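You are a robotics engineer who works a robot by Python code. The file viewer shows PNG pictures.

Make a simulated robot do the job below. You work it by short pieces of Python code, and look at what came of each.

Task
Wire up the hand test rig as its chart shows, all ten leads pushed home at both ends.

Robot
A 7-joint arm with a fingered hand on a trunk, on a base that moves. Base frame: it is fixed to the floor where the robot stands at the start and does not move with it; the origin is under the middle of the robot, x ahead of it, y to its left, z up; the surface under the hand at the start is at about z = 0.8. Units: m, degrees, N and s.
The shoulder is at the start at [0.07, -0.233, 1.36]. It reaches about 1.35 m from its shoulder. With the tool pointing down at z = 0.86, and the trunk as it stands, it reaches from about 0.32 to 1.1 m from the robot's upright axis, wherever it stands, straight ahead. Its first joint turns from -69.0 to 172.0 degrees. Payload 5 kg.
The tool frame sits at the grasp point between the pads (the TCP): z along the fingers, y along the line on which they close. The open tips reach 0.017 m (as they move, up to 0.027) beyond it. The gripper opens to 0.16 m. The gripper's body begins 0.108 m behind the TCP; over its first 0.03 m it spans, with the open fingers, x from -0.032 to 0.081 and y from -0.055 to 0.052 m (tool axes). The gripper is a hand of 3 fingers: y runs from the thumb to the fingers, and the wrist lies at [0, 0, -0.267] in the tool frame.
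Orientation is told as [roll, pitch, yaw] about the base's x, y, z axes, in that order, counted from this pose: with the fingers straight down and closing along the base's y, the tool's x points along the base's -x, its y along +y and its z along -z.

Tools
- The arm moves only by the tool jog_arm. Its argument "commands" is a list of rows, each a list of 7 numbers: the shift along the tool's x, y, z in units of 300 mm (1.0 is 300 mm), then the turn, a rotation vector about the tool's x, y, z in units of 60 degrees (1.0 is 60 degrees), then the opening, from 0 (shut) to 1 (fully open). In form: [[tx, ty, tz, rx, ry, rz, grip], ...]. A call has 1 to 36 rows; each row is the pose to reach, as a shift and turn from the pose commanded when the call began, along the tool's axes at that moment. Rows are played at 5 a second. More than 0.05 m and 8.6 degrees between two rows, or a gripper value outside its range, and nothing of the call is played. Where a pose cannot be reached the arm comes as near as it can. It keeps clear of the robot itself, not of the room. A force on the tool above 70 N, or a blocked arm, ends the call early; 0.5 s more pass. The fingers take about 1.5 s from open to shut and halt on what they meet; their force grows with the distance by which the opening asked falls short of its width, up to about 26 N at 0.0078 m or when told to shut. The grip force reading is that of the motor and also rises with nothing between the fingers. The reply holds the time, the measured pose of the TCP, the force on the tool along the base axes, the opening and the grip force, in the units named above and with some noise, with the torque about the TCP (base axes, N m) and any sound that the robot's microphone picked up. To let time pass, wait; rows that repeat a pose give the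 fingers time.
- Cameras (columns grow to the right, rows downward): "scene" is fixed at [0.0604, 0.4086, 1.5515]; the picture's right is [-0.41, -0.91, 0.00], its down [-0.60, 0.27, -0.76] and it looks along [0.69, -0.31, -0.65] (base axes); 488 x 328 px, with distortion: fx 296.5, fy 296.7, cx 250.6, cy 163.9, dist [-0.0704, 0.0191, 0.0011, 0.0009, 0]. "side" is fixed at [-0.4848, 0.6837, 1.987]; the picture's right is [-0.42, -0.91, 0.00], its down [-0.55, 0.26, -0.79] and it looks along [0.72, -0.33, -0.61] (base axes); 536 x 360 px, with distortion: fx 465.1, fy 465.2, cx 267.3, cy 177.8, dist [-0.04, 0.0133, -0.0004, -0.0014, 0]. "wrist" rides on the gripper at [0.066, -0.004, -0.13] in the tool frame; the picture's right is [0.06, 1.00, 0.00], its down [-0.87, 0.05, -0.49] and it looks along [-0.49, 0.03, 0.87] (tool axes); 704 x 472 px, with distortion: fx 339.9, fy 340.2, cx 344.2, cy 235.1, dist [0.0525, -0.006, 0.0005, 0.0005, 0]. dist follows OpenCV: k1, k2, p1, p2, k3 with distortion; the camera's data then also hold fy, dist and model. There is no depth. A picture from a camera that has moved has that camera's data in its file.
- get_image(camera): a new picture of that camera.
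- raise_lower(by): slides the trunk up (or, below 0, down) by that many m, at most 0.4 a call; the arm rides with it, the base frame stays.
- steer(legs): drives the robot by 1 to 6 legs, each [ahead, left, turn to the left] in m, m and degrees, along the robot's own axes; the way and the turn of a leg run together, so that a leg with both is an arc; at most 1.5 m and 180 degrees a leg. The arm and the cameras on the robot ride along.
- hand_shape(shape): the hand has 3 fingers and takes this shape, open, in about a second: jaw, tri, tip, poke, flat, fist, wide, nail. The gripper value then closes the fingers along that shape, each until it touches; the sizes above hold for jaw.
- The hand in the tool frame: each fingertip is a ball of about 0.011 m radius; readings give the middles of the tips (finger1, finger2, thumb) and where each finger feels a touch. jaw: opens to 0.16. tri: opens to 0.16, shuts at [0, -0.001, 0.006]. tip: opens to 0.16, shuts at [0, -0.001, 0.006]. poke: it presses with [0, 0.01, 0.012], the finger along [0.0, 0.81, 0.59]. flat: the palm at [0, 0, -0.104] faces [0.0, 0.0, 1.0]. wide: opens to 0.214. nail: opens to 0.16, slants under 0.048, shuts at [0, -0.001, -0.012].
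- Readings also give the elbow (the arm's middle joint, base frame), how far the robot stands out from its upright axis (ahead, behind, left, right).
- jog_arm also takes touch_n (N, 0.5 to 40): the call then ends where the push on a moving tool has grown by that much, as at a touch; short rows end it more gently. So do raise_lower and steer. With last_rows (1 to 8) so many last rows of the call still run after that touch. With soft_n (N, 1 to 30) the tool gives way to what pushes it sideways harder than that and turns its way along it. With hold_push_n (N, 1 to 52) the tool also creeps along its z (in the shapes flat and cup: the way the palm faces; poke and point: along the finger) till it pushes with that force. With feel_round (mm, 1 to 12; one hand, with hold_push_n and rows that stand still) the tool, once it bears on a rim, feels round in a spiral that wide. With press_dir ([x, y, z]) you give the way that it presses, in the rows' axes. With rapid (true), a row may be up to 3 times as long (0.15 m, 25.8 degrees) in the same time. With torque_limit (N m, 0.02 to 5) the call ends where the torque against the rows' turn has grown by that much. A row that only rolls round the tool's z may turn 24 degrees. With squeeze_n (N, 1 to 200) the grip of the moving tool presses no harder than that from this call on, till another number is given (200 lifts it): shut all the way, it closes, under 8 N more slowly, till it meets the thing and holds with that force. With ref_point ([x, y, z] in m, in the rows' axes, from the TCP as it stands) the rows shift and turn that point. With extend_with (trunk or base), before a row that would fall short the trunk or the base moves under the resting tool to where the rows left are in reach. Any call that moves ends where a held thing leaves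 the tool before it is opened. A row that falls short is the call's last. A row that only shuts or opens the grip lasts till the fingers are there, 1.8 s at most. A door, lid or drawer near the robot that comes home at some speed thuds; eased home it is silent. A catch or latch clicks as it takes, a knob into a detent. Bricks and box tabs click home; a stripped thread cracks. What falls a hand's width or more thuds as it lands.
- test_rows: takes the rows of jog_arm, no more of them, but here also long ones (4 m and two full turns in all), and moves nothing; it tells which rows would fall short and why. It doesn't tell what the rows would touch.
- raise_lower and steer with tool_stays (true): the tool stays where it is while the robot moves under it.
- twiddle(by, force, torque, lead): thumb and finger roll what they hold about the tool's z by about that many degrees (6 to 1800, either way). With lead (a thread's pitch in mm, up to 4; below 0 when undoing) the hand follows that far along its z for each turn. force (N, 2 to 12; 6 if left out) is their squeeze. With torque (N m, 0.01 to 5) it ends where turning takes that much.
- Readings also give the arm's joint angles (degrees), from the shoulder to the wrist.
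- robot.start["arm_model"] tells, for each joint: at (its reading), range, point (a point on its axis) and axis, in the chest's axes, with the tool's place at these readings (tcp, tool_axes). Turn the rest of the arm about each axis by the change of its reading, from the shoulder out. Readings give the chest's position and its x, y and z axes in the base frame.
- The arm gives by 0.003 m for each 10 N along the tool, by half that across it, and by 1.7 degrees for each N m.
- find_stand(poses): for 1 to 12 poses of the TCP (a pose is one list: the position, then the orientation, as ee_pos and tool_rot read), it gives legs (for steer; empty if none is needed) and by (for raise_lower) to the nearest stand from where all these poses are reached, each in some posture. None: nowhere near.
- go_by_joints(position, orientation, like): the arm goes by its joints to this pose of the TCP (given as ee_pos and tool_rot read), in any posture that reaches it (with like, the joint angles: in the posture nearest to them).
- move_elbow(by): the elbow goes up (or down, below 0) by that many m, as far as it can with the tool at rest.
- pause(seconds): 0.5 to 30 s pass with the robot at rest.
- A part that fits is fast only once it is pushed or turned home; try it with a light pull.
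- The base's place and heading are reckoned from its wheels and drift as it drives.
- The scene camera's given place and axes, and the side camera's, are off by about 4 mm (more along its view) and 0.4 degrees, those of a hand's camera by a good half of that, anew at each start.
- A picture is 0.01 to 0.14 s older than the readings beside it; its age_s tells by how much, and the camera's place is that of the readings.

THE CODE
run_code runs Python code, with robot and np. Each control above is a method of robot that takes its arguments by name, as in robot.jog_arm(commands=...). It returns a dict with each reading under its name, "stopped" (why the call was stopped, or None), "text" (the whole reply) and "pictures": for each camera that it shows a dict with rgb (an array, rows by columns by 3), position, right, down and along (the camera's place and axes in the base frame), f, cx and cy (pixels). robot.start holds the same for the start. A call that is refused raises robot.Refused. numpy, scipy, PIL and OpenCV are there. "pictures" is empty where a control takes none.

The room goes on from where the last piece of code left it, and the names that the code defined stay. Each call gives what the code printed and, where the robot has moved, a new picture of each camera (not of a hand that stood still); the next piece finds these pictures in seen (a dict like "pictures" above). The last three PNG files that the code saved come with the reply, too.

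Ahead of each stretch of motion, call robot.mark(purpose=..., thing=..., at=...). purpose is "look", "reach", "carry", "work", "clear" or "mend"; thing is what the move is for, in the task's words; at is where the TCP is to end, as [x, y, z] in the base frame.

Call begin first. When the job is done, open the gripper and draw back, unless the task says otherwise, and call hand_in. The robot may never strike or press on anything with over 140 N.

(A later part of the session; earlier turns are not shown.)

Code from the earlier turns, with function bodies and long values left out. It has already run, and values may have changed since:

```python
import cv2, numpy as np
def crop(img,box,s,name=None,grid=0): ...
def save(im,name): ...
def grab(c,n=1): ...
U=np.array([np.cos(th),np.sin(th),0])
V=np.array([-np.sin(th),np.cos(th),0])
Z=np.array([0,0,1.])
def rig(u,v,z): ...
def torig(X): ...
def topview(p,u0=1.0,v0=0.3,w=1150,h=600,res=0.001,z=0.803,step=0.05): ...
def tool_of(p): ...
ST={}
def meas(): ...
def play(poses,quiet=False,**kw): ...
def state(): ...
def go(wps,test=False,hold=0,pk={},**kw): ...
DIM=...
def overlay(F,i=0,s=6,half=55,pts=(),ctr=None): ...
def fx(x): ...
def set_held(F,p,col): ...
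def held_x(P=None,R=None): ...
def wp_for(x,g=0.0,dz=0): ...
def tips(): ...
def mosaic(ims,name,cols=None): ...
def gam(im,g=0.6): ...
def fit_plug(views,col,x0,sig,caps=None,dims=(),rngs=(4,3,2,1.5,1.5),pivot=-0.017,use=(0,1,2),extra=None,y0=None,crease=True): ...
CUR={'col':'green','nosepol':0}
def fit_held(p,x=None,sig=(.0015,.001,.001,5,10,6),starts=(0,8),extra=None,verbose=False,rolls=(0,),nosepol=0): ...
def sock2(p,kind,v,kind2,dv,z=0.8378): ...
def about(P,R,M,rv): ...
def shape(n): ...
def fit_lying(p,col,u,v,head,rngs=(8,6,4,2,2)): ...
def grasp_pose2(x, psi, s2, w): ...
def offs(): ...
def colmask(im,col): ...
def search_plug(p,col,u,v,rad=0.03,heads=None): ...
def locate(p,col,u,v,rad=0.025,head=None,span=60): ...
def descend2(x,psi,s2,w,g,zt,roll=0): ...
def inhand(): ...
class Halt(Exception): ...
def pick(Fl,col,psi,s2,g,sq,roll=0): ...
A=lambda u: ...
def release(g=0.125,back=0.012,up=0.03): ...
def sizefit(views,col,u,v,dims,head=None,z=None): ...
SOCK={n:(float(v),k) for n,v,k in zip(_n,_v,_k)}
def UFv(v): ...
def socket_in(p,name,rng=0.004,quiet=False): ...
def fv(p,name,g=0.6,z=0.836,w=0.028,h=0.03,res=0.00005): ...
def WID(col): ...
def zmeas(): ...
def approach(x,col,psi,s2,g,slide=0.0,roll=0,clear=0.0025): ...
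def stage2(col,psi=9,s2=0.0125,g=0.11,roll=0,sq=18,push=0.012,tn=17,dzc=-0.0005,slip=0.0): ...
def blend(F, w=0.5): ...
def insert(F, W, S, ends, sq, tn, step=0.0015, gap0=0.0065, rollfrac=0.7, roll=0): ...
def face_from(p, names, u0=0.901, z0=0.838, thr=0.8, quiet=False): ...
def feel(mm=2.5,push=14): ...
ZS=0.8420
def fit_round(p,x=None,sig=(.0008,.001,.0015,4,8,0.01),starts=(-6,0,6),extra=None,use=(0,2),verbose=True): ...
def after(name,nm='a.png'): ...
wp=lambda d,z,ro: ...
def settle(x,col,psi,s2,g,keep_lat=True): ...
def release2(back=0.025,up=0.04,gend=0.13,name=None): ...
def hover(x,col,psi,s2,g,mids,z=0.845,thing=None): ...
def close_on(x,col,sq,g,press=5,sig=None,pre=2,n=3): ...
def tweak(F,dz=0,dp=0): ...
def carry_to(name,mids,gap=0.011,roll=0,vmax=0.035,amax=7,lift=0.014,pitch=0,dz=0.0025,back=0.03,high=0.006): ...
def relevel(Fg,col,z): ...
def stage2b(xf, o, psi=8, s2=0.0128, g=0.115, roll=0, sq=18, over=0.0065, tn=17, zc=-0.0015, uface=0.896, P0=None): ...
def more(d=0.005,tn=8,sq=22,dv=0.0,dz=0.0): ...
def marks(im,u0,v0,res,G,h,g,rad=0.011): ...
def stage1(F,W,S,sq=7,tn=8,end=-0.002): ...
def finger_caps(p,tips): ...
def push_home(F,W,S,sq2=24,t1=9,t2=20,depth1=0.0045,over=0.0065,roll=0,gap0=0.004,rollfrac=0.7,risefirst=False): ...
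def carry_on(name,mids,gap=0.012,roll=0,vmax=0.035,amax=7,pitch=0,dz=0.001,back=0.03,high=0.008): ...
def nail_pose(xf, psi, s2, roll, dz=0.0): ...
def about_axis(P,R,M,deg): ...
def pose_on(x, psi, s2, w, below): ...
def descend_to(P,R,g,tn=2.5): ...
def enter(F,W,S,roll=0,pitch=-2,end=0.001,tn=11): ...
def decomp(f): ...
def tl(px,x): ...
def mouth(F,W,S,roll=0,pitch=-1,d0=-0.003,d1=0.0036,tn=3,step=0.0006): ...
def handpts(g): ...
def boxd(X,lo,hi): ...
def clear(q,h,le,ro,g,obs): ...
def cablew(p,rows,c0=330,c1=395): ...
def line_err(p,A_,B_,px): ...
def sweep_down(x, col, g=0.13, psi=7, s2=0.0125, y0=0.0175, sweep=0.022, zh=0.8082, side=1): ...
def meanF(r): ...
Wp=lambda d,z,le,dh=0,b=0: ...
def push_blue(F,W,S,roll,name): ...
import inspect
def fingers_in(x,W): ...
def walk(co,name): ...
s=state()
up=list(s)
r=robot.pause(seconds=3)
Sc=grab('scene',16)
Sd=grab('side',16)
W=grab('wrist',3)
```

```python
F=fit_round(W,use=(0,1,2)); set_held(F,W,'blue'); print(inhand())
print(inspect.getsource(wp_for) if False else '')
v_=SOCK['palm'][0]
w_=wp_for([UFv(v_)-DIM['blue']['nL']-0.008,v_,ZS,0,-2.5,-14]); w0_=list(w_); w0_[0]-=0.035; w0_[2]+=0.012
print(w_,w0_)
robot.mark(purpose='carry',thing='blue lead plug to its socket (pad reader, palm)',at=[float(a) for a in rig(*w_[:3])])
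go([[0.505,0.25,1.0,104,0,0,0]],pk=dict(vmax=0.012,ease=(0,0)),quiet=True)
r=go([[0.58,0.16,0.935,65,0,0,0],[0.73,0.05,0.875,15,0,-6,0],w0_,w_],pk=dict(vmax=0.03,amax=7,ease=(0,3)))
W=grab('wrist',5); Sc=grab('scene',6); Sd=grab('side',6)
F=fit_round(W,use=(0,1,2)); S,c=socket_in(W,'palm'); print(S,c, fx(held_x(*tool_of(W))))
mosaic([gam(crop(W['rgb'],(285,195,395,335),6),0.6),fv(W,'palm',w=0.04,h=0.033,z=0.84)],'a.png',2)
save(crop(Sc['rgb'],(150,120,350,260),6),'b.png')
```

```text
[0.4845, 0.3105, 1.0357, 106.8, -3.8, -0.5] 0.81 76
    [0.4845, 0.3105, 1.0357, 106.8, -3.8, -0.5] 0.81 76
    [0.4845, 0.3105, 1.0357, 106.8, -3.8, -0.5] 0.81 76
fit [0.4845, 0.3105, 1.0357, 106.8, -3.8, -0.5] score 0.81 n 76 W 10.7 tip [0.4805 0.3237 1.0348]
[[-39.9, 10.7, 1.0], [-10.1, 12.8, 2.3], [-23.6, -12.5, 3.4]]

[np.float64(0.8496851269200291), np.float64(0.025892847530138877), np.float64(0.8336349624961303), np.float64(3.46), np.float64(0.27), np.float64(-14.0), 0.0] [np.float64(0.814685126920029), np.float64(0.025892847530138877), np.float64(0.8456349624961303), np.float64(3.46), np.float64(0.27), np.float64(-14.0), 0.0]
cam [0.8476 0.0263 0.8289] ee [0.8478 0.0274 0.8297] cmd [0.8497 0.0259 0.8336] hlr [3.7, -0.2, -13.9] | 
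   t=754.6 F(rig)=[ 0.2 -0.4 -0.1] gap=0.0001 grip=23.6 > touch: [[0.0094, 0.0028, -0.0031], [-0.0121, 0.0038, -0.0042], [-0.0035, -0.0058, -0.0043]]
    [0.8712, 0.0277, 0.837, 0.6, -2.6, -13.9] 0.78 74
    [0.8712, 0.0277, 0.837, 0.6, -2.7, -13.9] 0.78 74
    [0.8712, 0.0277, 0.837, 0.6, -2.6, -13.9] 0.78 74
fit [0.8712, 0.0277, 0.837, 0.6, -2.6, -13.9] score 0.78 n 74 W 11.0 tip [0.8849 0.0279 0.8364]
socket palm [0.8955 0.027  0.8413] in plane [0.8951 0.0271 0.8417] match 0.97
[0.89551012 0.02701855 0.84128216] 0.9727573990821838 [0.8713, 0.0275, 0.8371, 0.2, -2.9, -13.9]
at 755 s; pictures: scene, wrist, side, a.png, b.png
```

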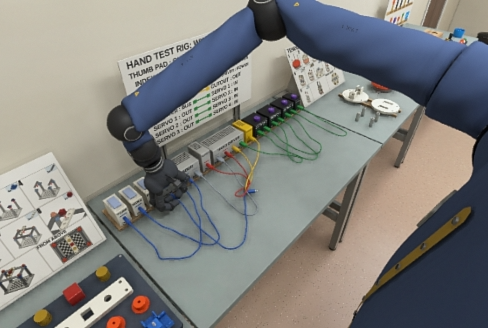

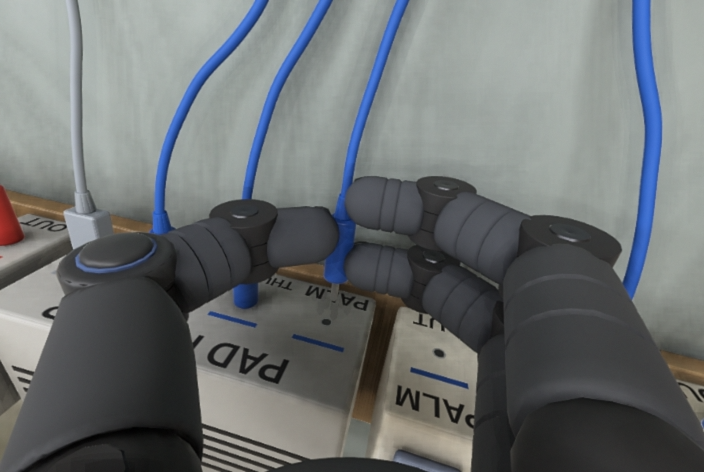

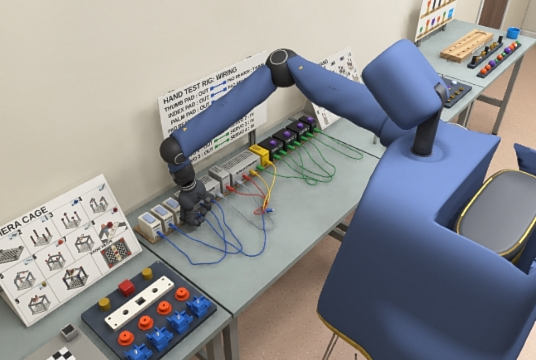

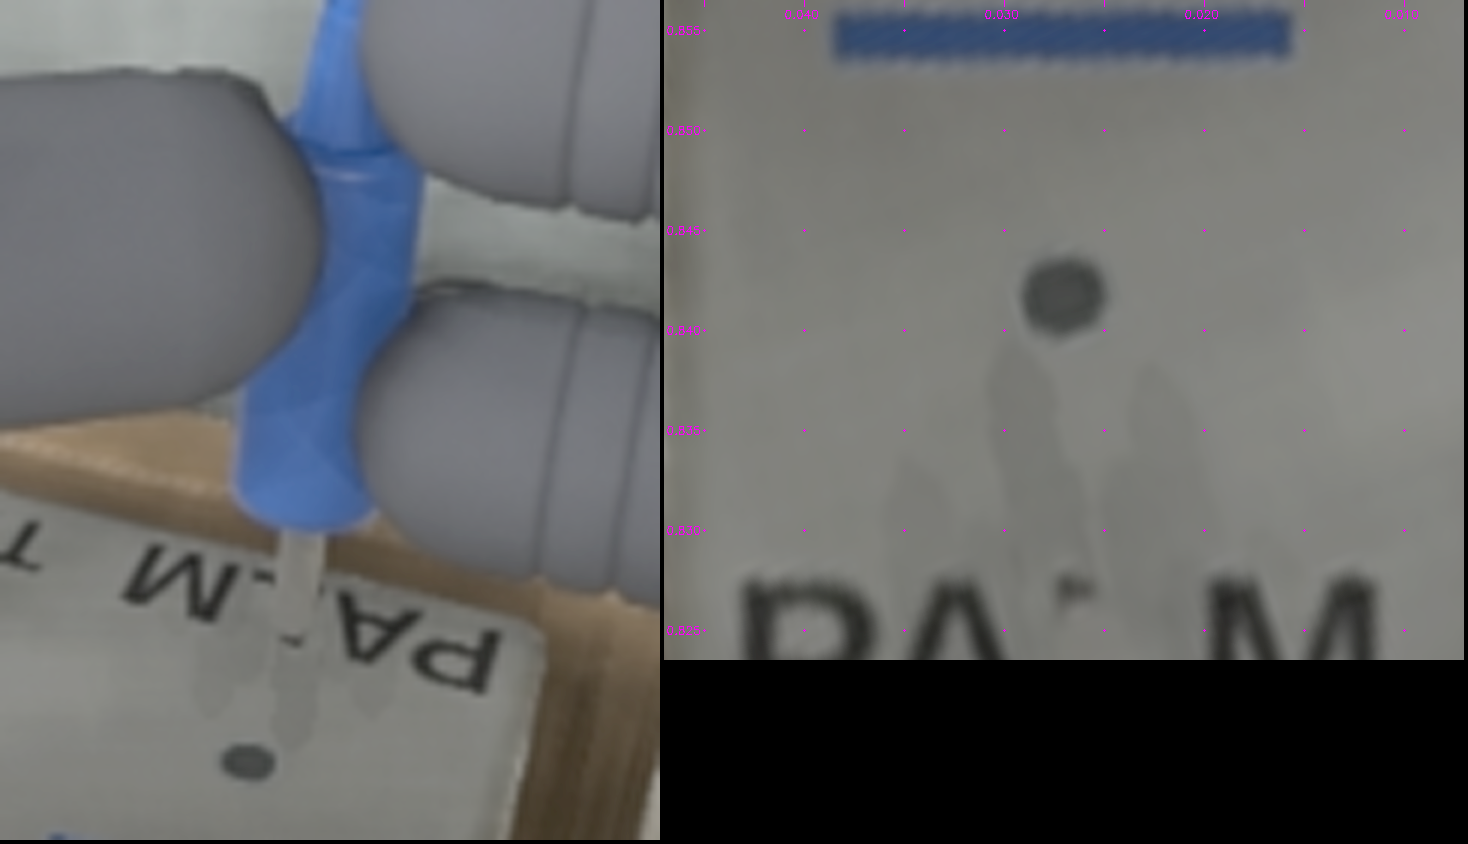

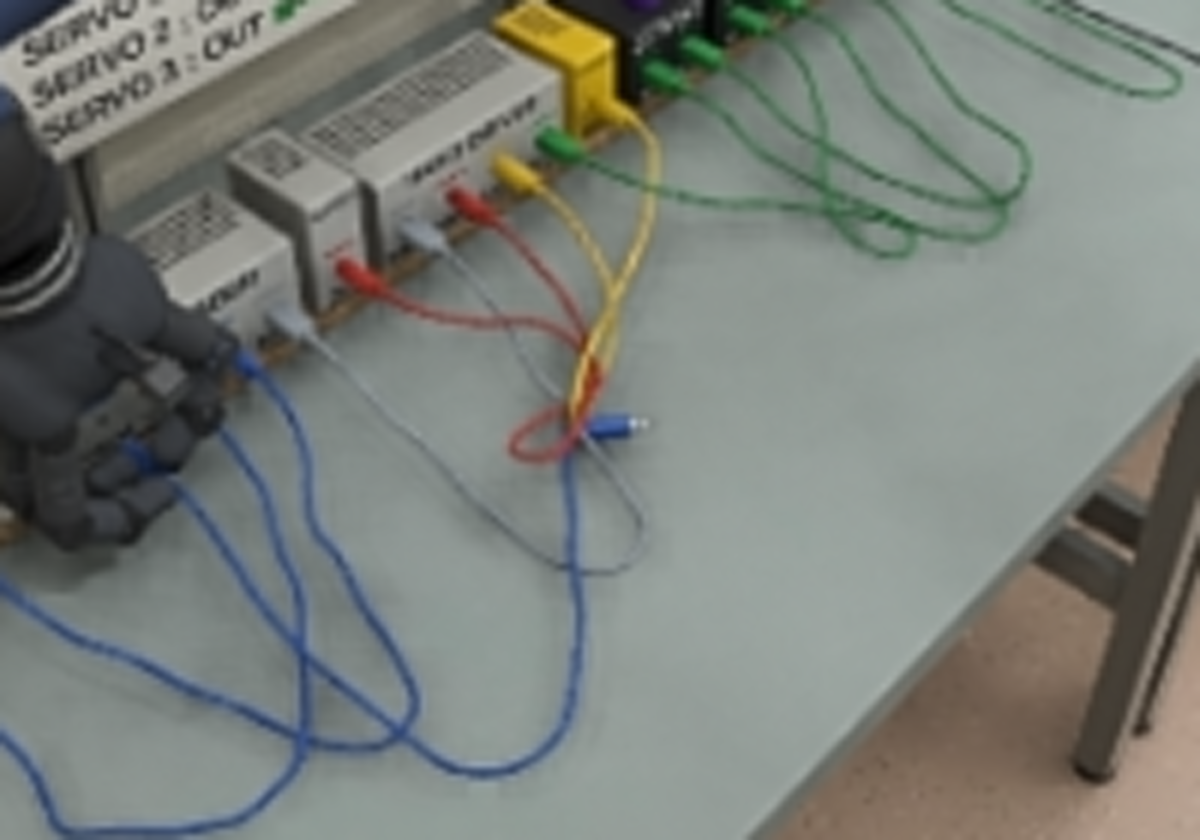

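```python
S=np.array([0.8953,0.0270,0.8415])
r=push_blue(F,W,S,-14,'pad reader, palm')
Wx=after('palm')
```

```text
cam [0.8639 0.0276 0.8331] ee [0.8664 0.0263 0.8326] cmd [0.8639 0.0276 0.8331] hlr [3.2, 2.2, -14.0] | stopped in row 16: the force on the tool changed by as much as was ask
   t=758.4 F(rig)=[-3.6 -1.3  1.2] gap=0.0001 grip=23.2 > touch: [[0.011, 0.0022, -0.0033], [-0.0122, 0.004, -0.0047], [-0.0038, -0.0057, -0.0045]]
force [-3.6 -1.3  1.2]
at 758 s; pictures: scene, wrist, side, a.png
```

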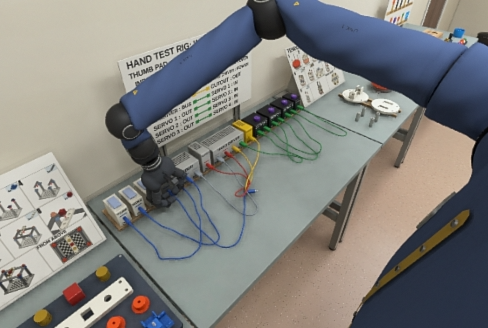

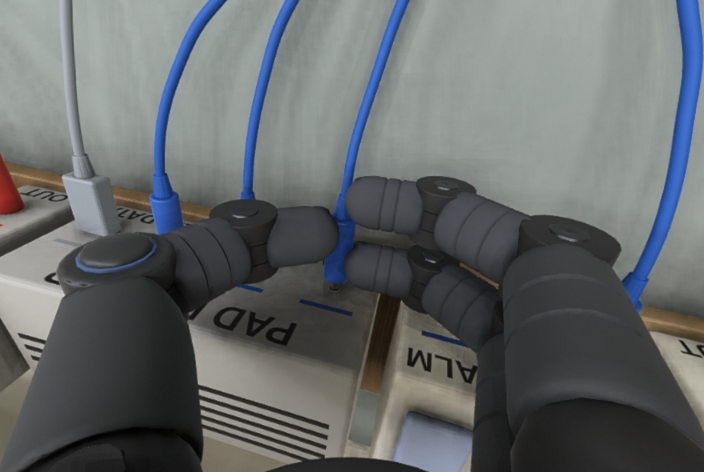

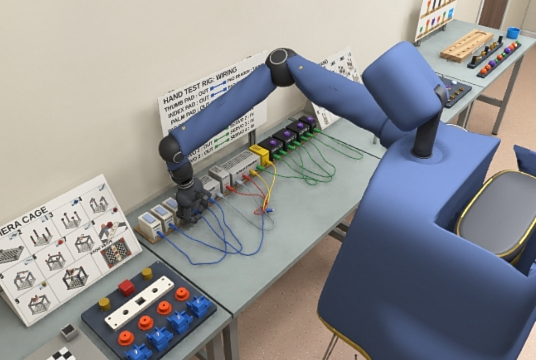

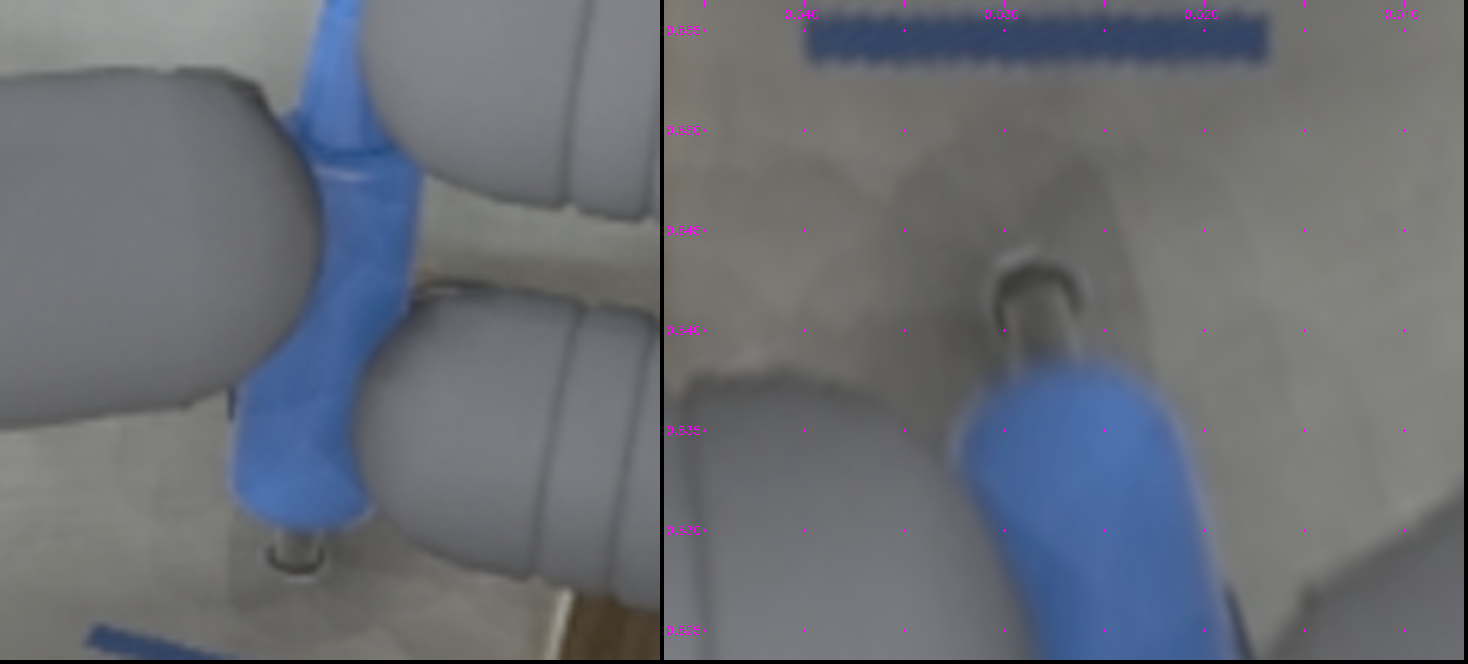

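```python
Pe_,Re_=ST['home']; print(torig(Pe_), torig(ST['P']))
Fm=np.array([-3.6,-1.3,1.2])
dq=np.clip(Fm[1]*0.0004,-0.0012,0.0012)*V+np.clip(Fm[2]*0.0004,-0.002,0.002)*Z
Pq=ST['P'].copy(); Pt=Pe_+((Pq-Pe_)@U)*U
print('lateral to planned line',torig(Pt)-torig(Pq))
r=play([(Pq+u_*U+(0.5*(Pt-Pq)+dq)*min(1,u_/0.003),Re_,0.0) for u_ in np.arange(0.001,0.0141,0.001)],touch_n=17)
print('snap' in r['text'])
Wx=after('palm')
```

```text
[0.87421471 0.02537137 0.83703979] [0.86392296 0.02761629 0.83305935]
lateral to planned line [ 0.         -0.00224492  0.00398043]
cam [0.8717 0.027  0.8339] ee [0.8723 0.0254 0.8339] cmd [0.8717 0.027  0.8339] hlr [2.9, 3.0, -14.3] | stopped in row 14: the force on the tool changed by as much as was ask
   t=761.8 F(rig)=[-0.9  0.2  0.5] gap=0.0001 grip=23.9 > touch: [[0.012, 0.0028, -0.004], [-0.0147, 0.0046, -0.0045], [-0.0029, -0.0055, -0.0041]] > heard: snap
True
at 762 s; pictures: scene, wrist, side, a.png
```

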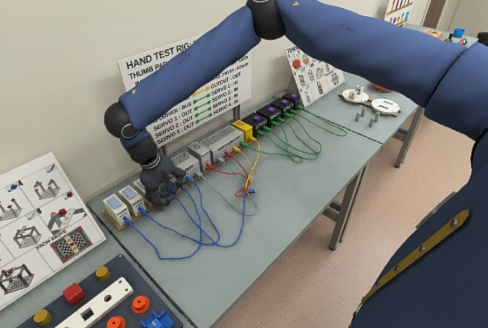

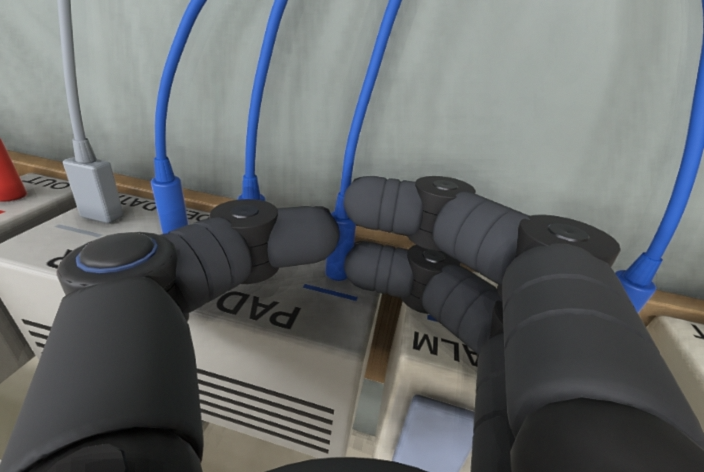

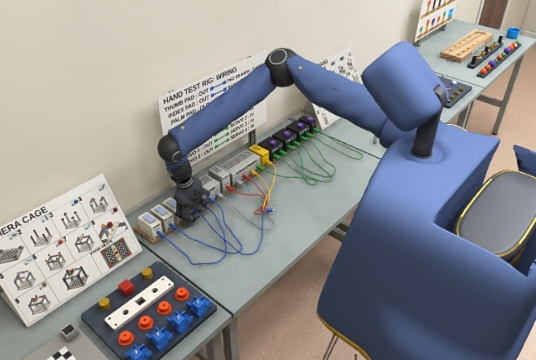

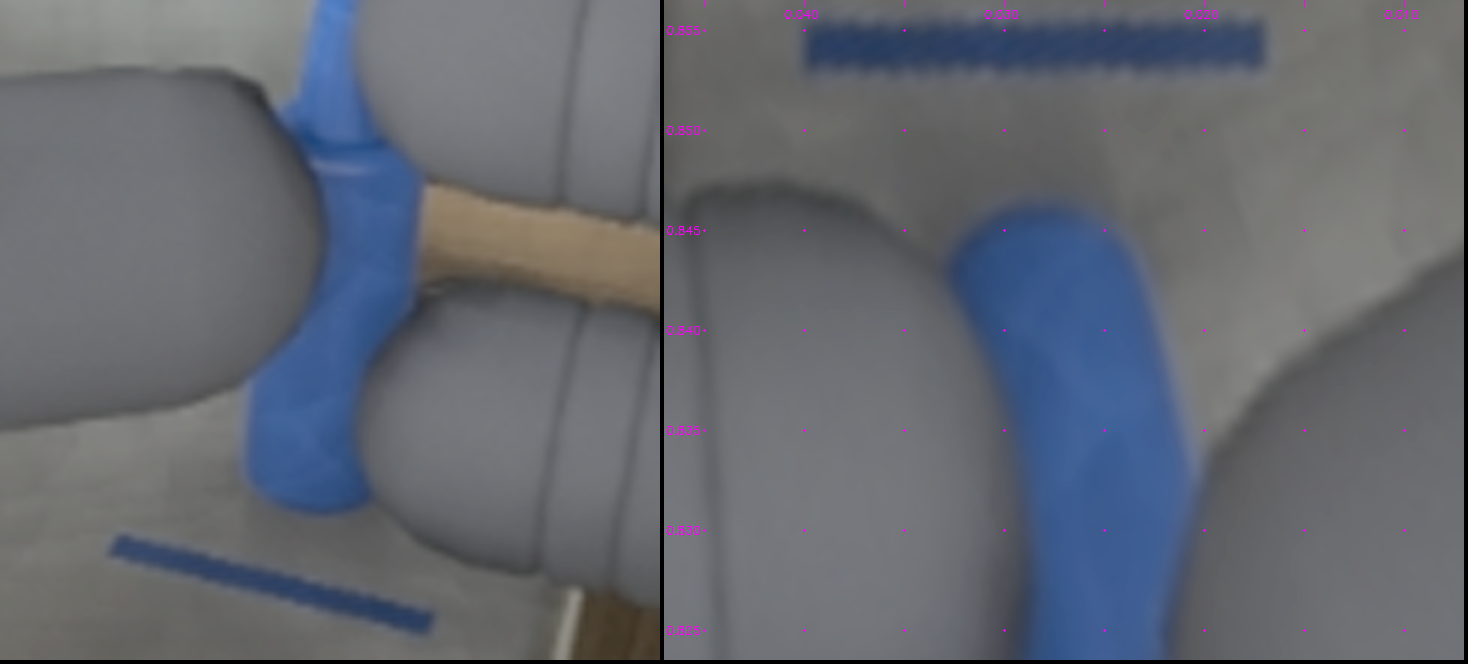

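```python
r=release2(name='blue lead plug in the pad reader (palm)',gend=0.13)
Sc=grab('scene',12); Sd=grab('side',12)
save(topview(Sc,0.82,-0.08,1000,1000,0.00025,0.806,0.025),'a.png')
save(topview(Sd,0.82,-0.08,1000,1000,0.00025,0.806,0.025),'b.png')
Fl=locate(Sc,'blue',0.67,-0.215,0.03,-125,50)
```

```text
cam [0.8471 0.0224 0.8753] ee [0.8498 0.0231 0.8749] cmd [0.8464 0.027  0.8739] hlr [2.8, 3.0, -14.3] | 
   t=763.7 F(rig)=[ 0.7  0.7 -0.8] gap=0.0201 grip=0.0 
search [   0.763    0.691   -0.197 -120.   ]
lying [0.692, -0.1978, 0.8064, -122.2, -0.0, -0.0] score 0.53 n 10
at 764 s; pictures: scene, wrist, side, a.png, b.png
```

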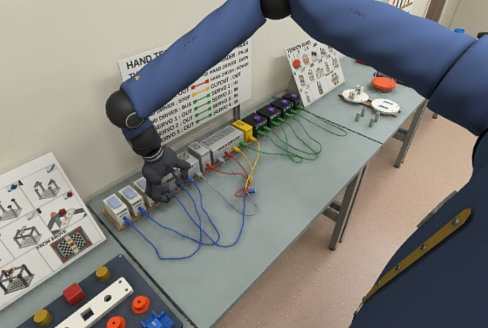

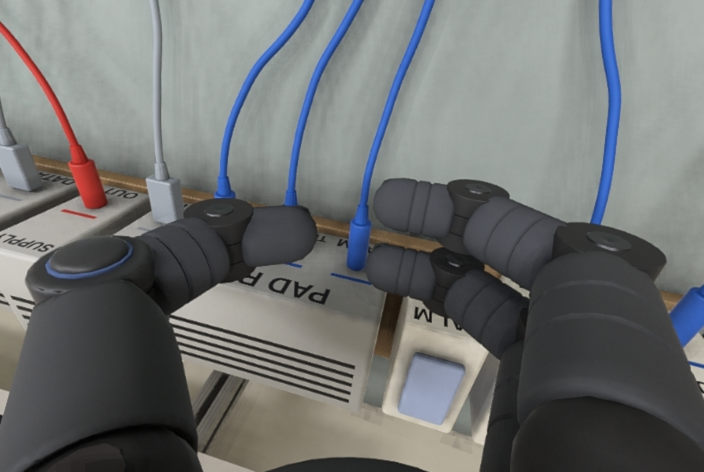

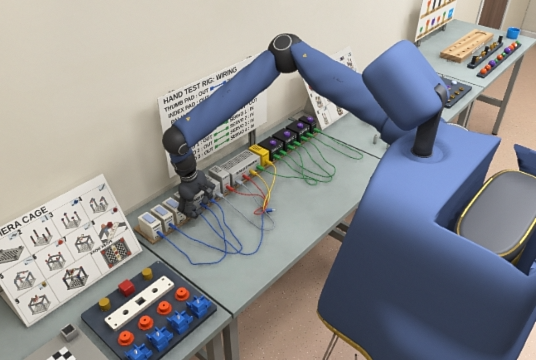

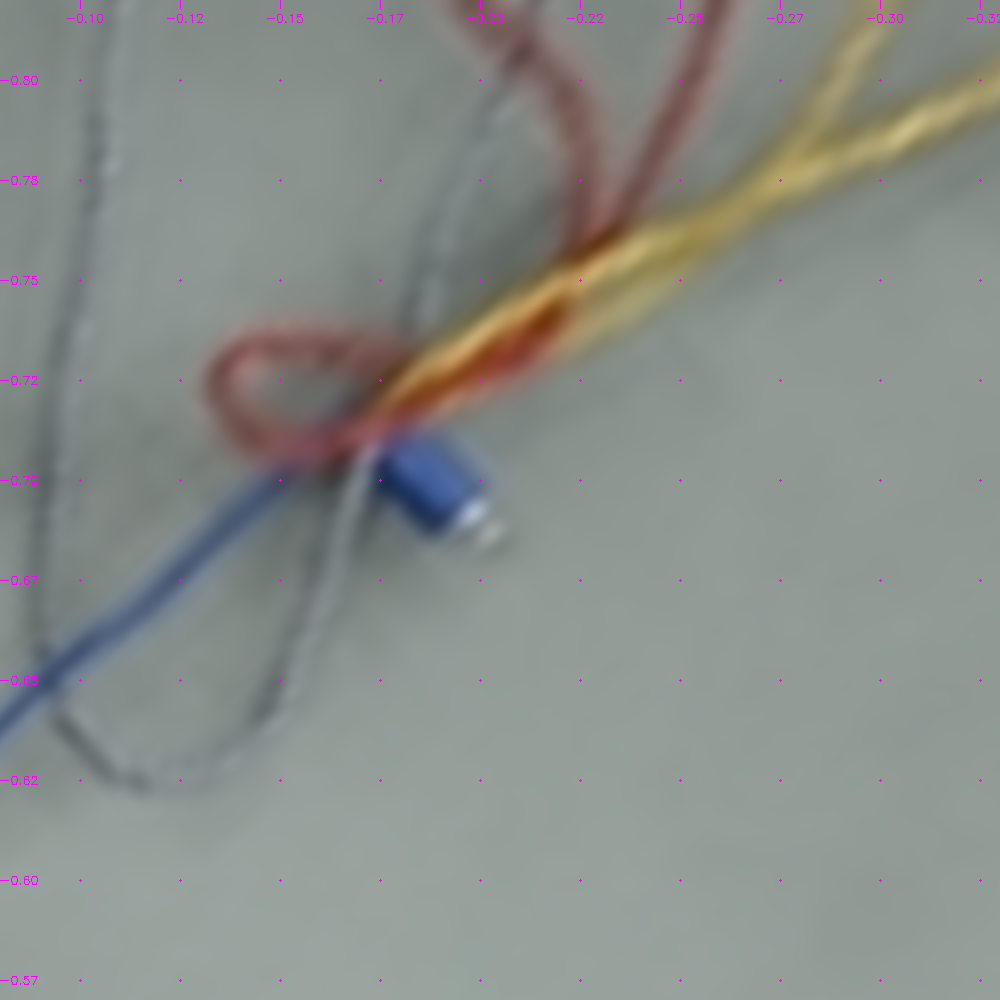

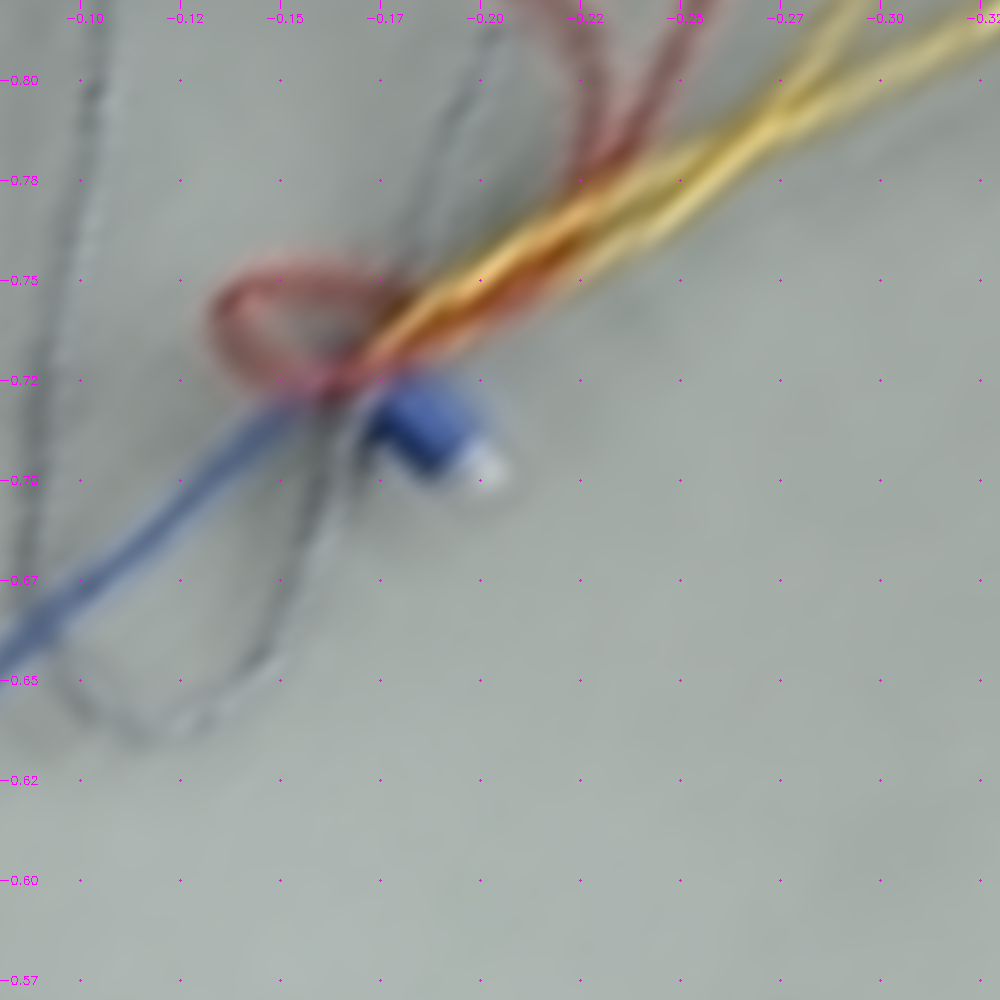

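```python
robot.mark(purpose='reach',thing='last plug of the blue palm lead',at=[float(a) for a in rig(0.688,-0.197,0.805)])
r=go([[0.80,-0.03,0.895,15,0,-7,0.2],[0.71,-0.17,0.88,55,0,0,0.3],[0.686,-0.198,0.856,65,0,0,0.3]],pk=dict(vmax=0.035,amax=7,ease=(1,2)))
W=grab('wrist',6); Wa=W
save(topview(W,0.76,-0.12,1000,1000,0.00012,0.808,0.01),'a.png')
save(gam(crop(W['rgb'],(250,130,450,330),5),0.8),'b.png')
```

```text
cam [ 0.6861 -0.201   0.8563] ee [ 0.6866 -0.2001  0.857 ] cmd [ 0.686 -0.198  0.856] hlr [64.9, 0.3, -0.0] | 
   t=766.3 F(rig)=[-0.6  1.  -0.2] gap=0.0488 grip=0.0
at 766 s; pictures: scene, wrist, side, a.png, b.png
```

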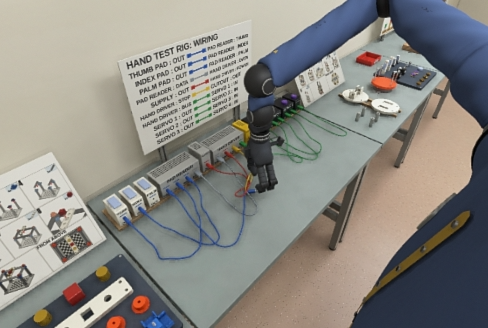

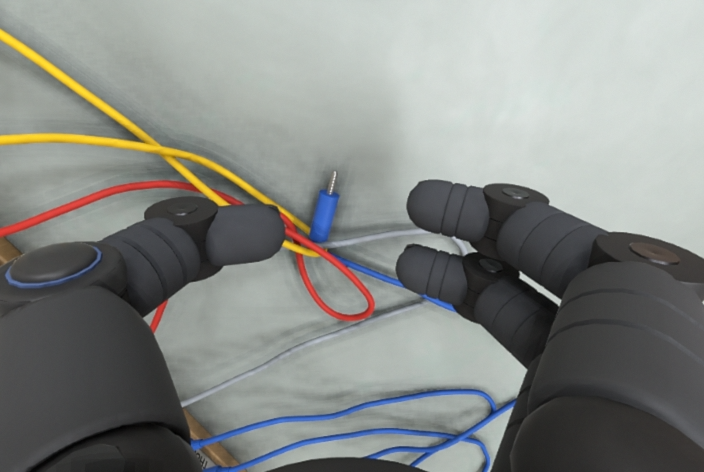

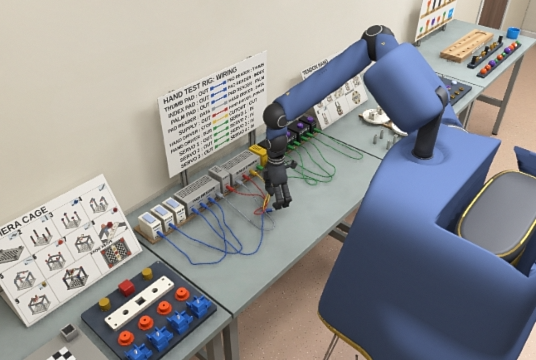

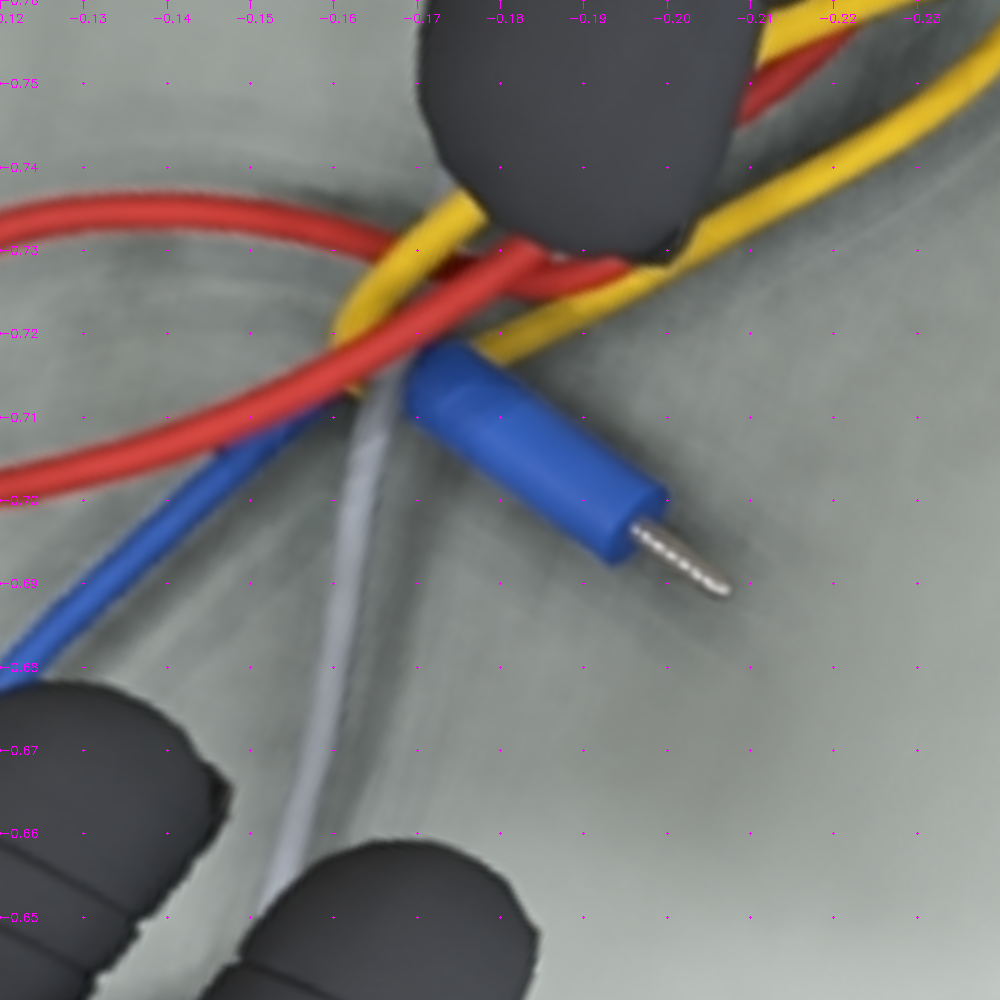

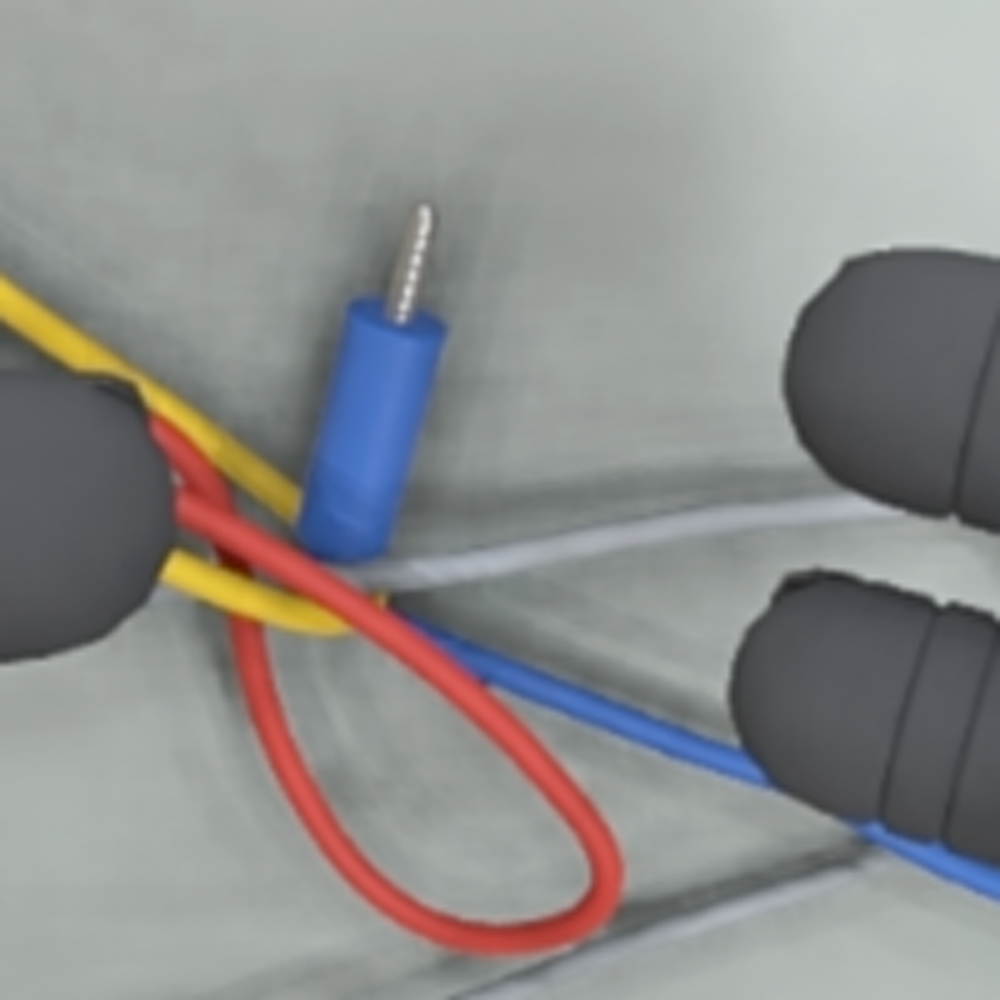

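```python
CUR['col']='blue'
for p0_ in (0,-10,-18):
    Fq=fit_plug([Wa],'blue',np.array([0.6965,-0.1965,0.8065,-124,p0_,0]),[.003,.003,.001,5,8,0.01],caps=[finger_caps(Wa,tips())],rngs=(6,4,3,2,2),use=(0,2),pivot=0.0)
    print(fx(Fq['x']),Fq['score'],Fq['n'])
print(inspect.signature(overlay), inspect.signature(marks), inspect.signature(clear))
Sc=grab('scene',8); save(crop(Sc['rgb'],(220,150,290,215),14),'a.png')
save(gam(crop(Wa['rgb'],(270,200,370,290),10),0.6),'b.png')
```

```text
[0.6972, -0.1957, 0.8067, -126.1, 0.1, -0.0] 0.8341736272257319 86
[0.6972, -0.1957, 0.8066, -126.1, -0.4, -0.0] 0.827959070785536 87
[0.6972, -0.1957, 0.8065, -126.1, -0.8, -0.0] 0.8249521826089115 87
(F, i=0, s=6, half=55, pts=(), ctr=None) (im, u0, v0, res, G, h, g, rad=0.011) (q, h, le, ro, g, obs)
at 766 s; pictures: a.png, b.png
```

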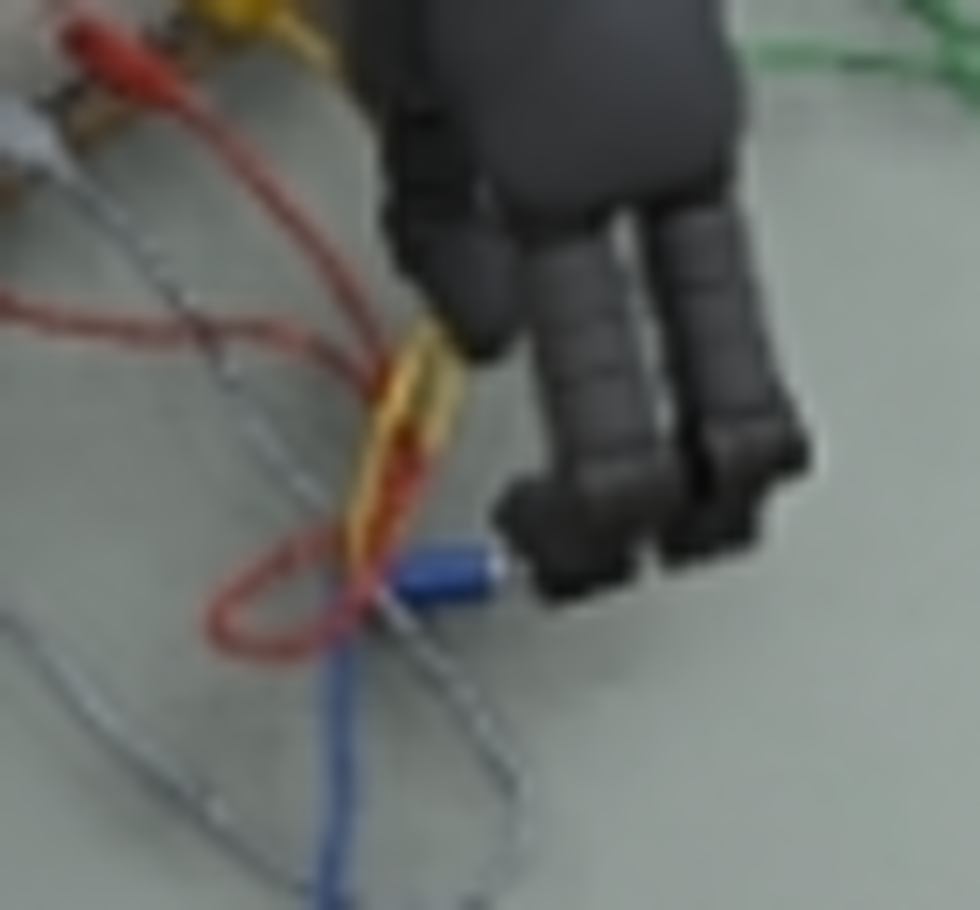

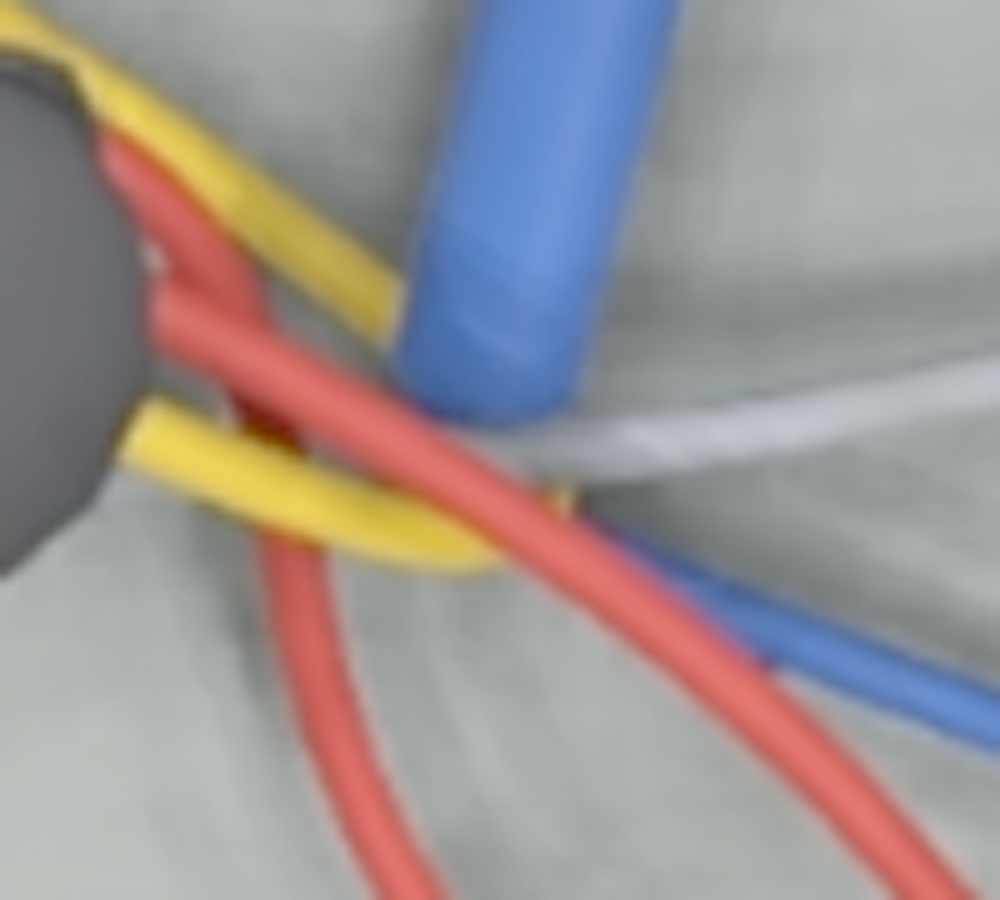

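```python
xr=Fq['x'].copy(); xr[4]=0
def virt(xr):
    t_=np.radians(xr[3]); xv=xr.copy(); xv[:2]-=0.0286*np.array([np.cos(t_),np.sin(t_)]); xv[3]=xr[3]+180; return xv
xv=virt(xr); gq=0.115
Gq,hq=grasp_pose2(xv,8,0.009,WID('blue')); oq=offs(); print(Gq,hq,oq,state())
assert abs(hq-state()[3])<20
fq=np.array([np.cos(np.radians(xv[3])),np.sin(np.radians(xv[3]))])
Bq=Gq+oq[:2]-0.007*fq
robot.mark(purpose='reach',thing='last plug of the blue palm lead',at=[float(a) for a in rig(Gq[0],Gq[1],0.80)])
r=go([[Bq[0]-0.003*fq[0],Bq[1]-0.003*fq[1],0.835+oq[2],hq,0,0,0.14],[Bq[0],Bq[1],0.8135+oq[2],hq,0,0,gq]],pk=dict(vmax=0.010,ease=(0,1)))
W=grab('wrist',4)
Fq=fit_lying(W,'blue',xr[0],xr[1],xr[3]); xr=Fq['x'].copy(); print(fingers_in(xr,W))
save(gam(crop(W['rgb'],(260,140,440,320),5),0.7),'a.png')
```

```text
[ 0.70190703 -0.19090712] 61.88772451125712 [-0.00026612  0.00319009 -0.00074698] [ 0.686 -0.198  0.856 65.    -0.     0.     0.3  ]
cam [ 0.6975 -0.1964  0.8135] ee [ 0.698  -0.1958  0.8141] cmd [ 0.6975 -0.1934  0.8128] hlr [61.7, -0.0, -0.0] | 
   t=767.9 F(rig)=[ 0.1  0.3 -0.3] gap=0.0195 grip=0.1 
lying [0.6979, -0.1952, 0.8065, -125.4, 0.3, 0.1] score 0.58 n 140
[[ 18.3 -16.8  25.2]
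 [-11.5 -21.2  25. ]
 [ -1.9  23.3  26.3]]
at 768 s; pictures: scene, wrist, side, a.png
```

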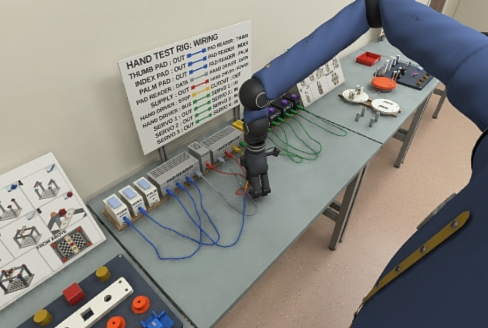

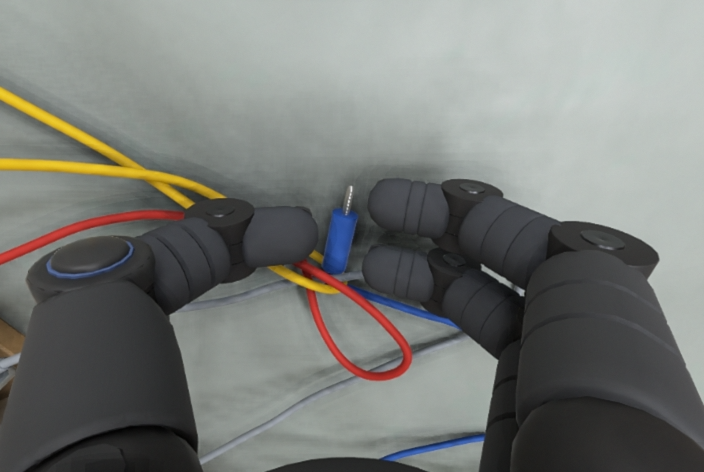

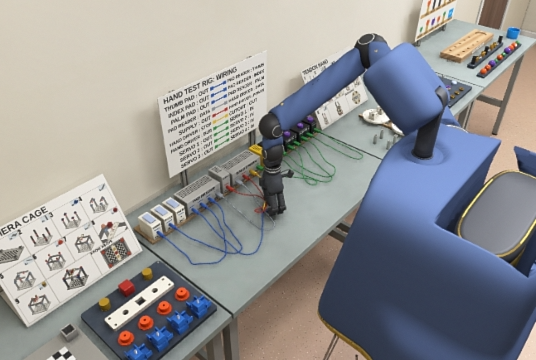

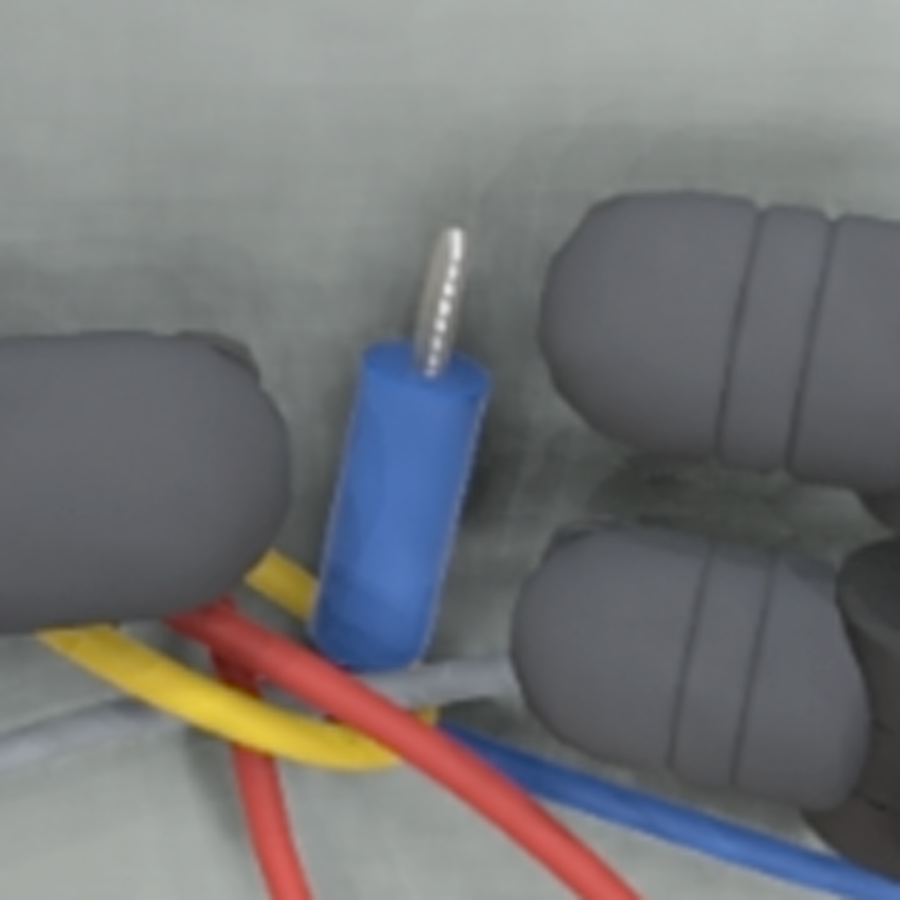

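```python
s=state(); oq=offs(); tq=np.radians(xr[3]); fp=np.array([np.cos(tq),np.sin(tq)]); lp=np.array([-np.sin(tq),np.cos(tq)])
d1=-0.002*fp-0.001*lp; d2=-0.0072*fp-0.001*lp
r=go([[*(s[:2]+d1),0.8035+oq[2],s[3],0,0,gq],[*(s[:2]+d2),0.8015+oq[2],s[3],0,0,gq],[*(s[:2]+d2),0.7945+oq[2],s[3],0,0,gq]],pk=dict(vmax=0.003,ease=(0,0),smooth=0.1),touch_n=2.5)
W=grab('wrist',4); print('z',zmeas())
Fq=fit_lying(W,'blue',xr[0],xr[1],xr[3]); xr=Fq['x'].copy(); fi=fingers_in(xr,W); print(fi)
ims=[gam(crop(W['rgb'],(260,140,440,320),4),0.7)]
if zmeas()<0.8025 and -22<fi[1,0]<-16 and Fq['score']>0.4:
    F=close_on(xr,'blue',14,gq,press=4,pre=1,n=4); W=F['W']; ims.append(gam(crop(W['rgb'],(260,140,440,320),4),0.7))
mosaic(ims,'a.png',2)
```

```text
cam [ 0.7012 -0.1901  0.8024] ee [ 0.7022 -0.1902  0.8011] cmd [ 0.7012 -0.1901  0.8024] hlr [61.7, 0.1, -0.1] | stopped in row 7: the force on the tool changed by as much as was aske
   t=770.0 F(rig)=[ 0.4 -2.4  1.3] gap=0.0195 grip=0.0 
z 0.8017501389457671
lying [0.6971, -0.1884, 0.8066, -132.9, 0.3, 0.2] score 0.47 n 145
[[ 17.8 -11.4  13.6]
 [-10.8 -19.2  13.6]
 [ -6.5  25.1  16.3]]
at 770 s; pictures: scene, wrist, side, a.png
```

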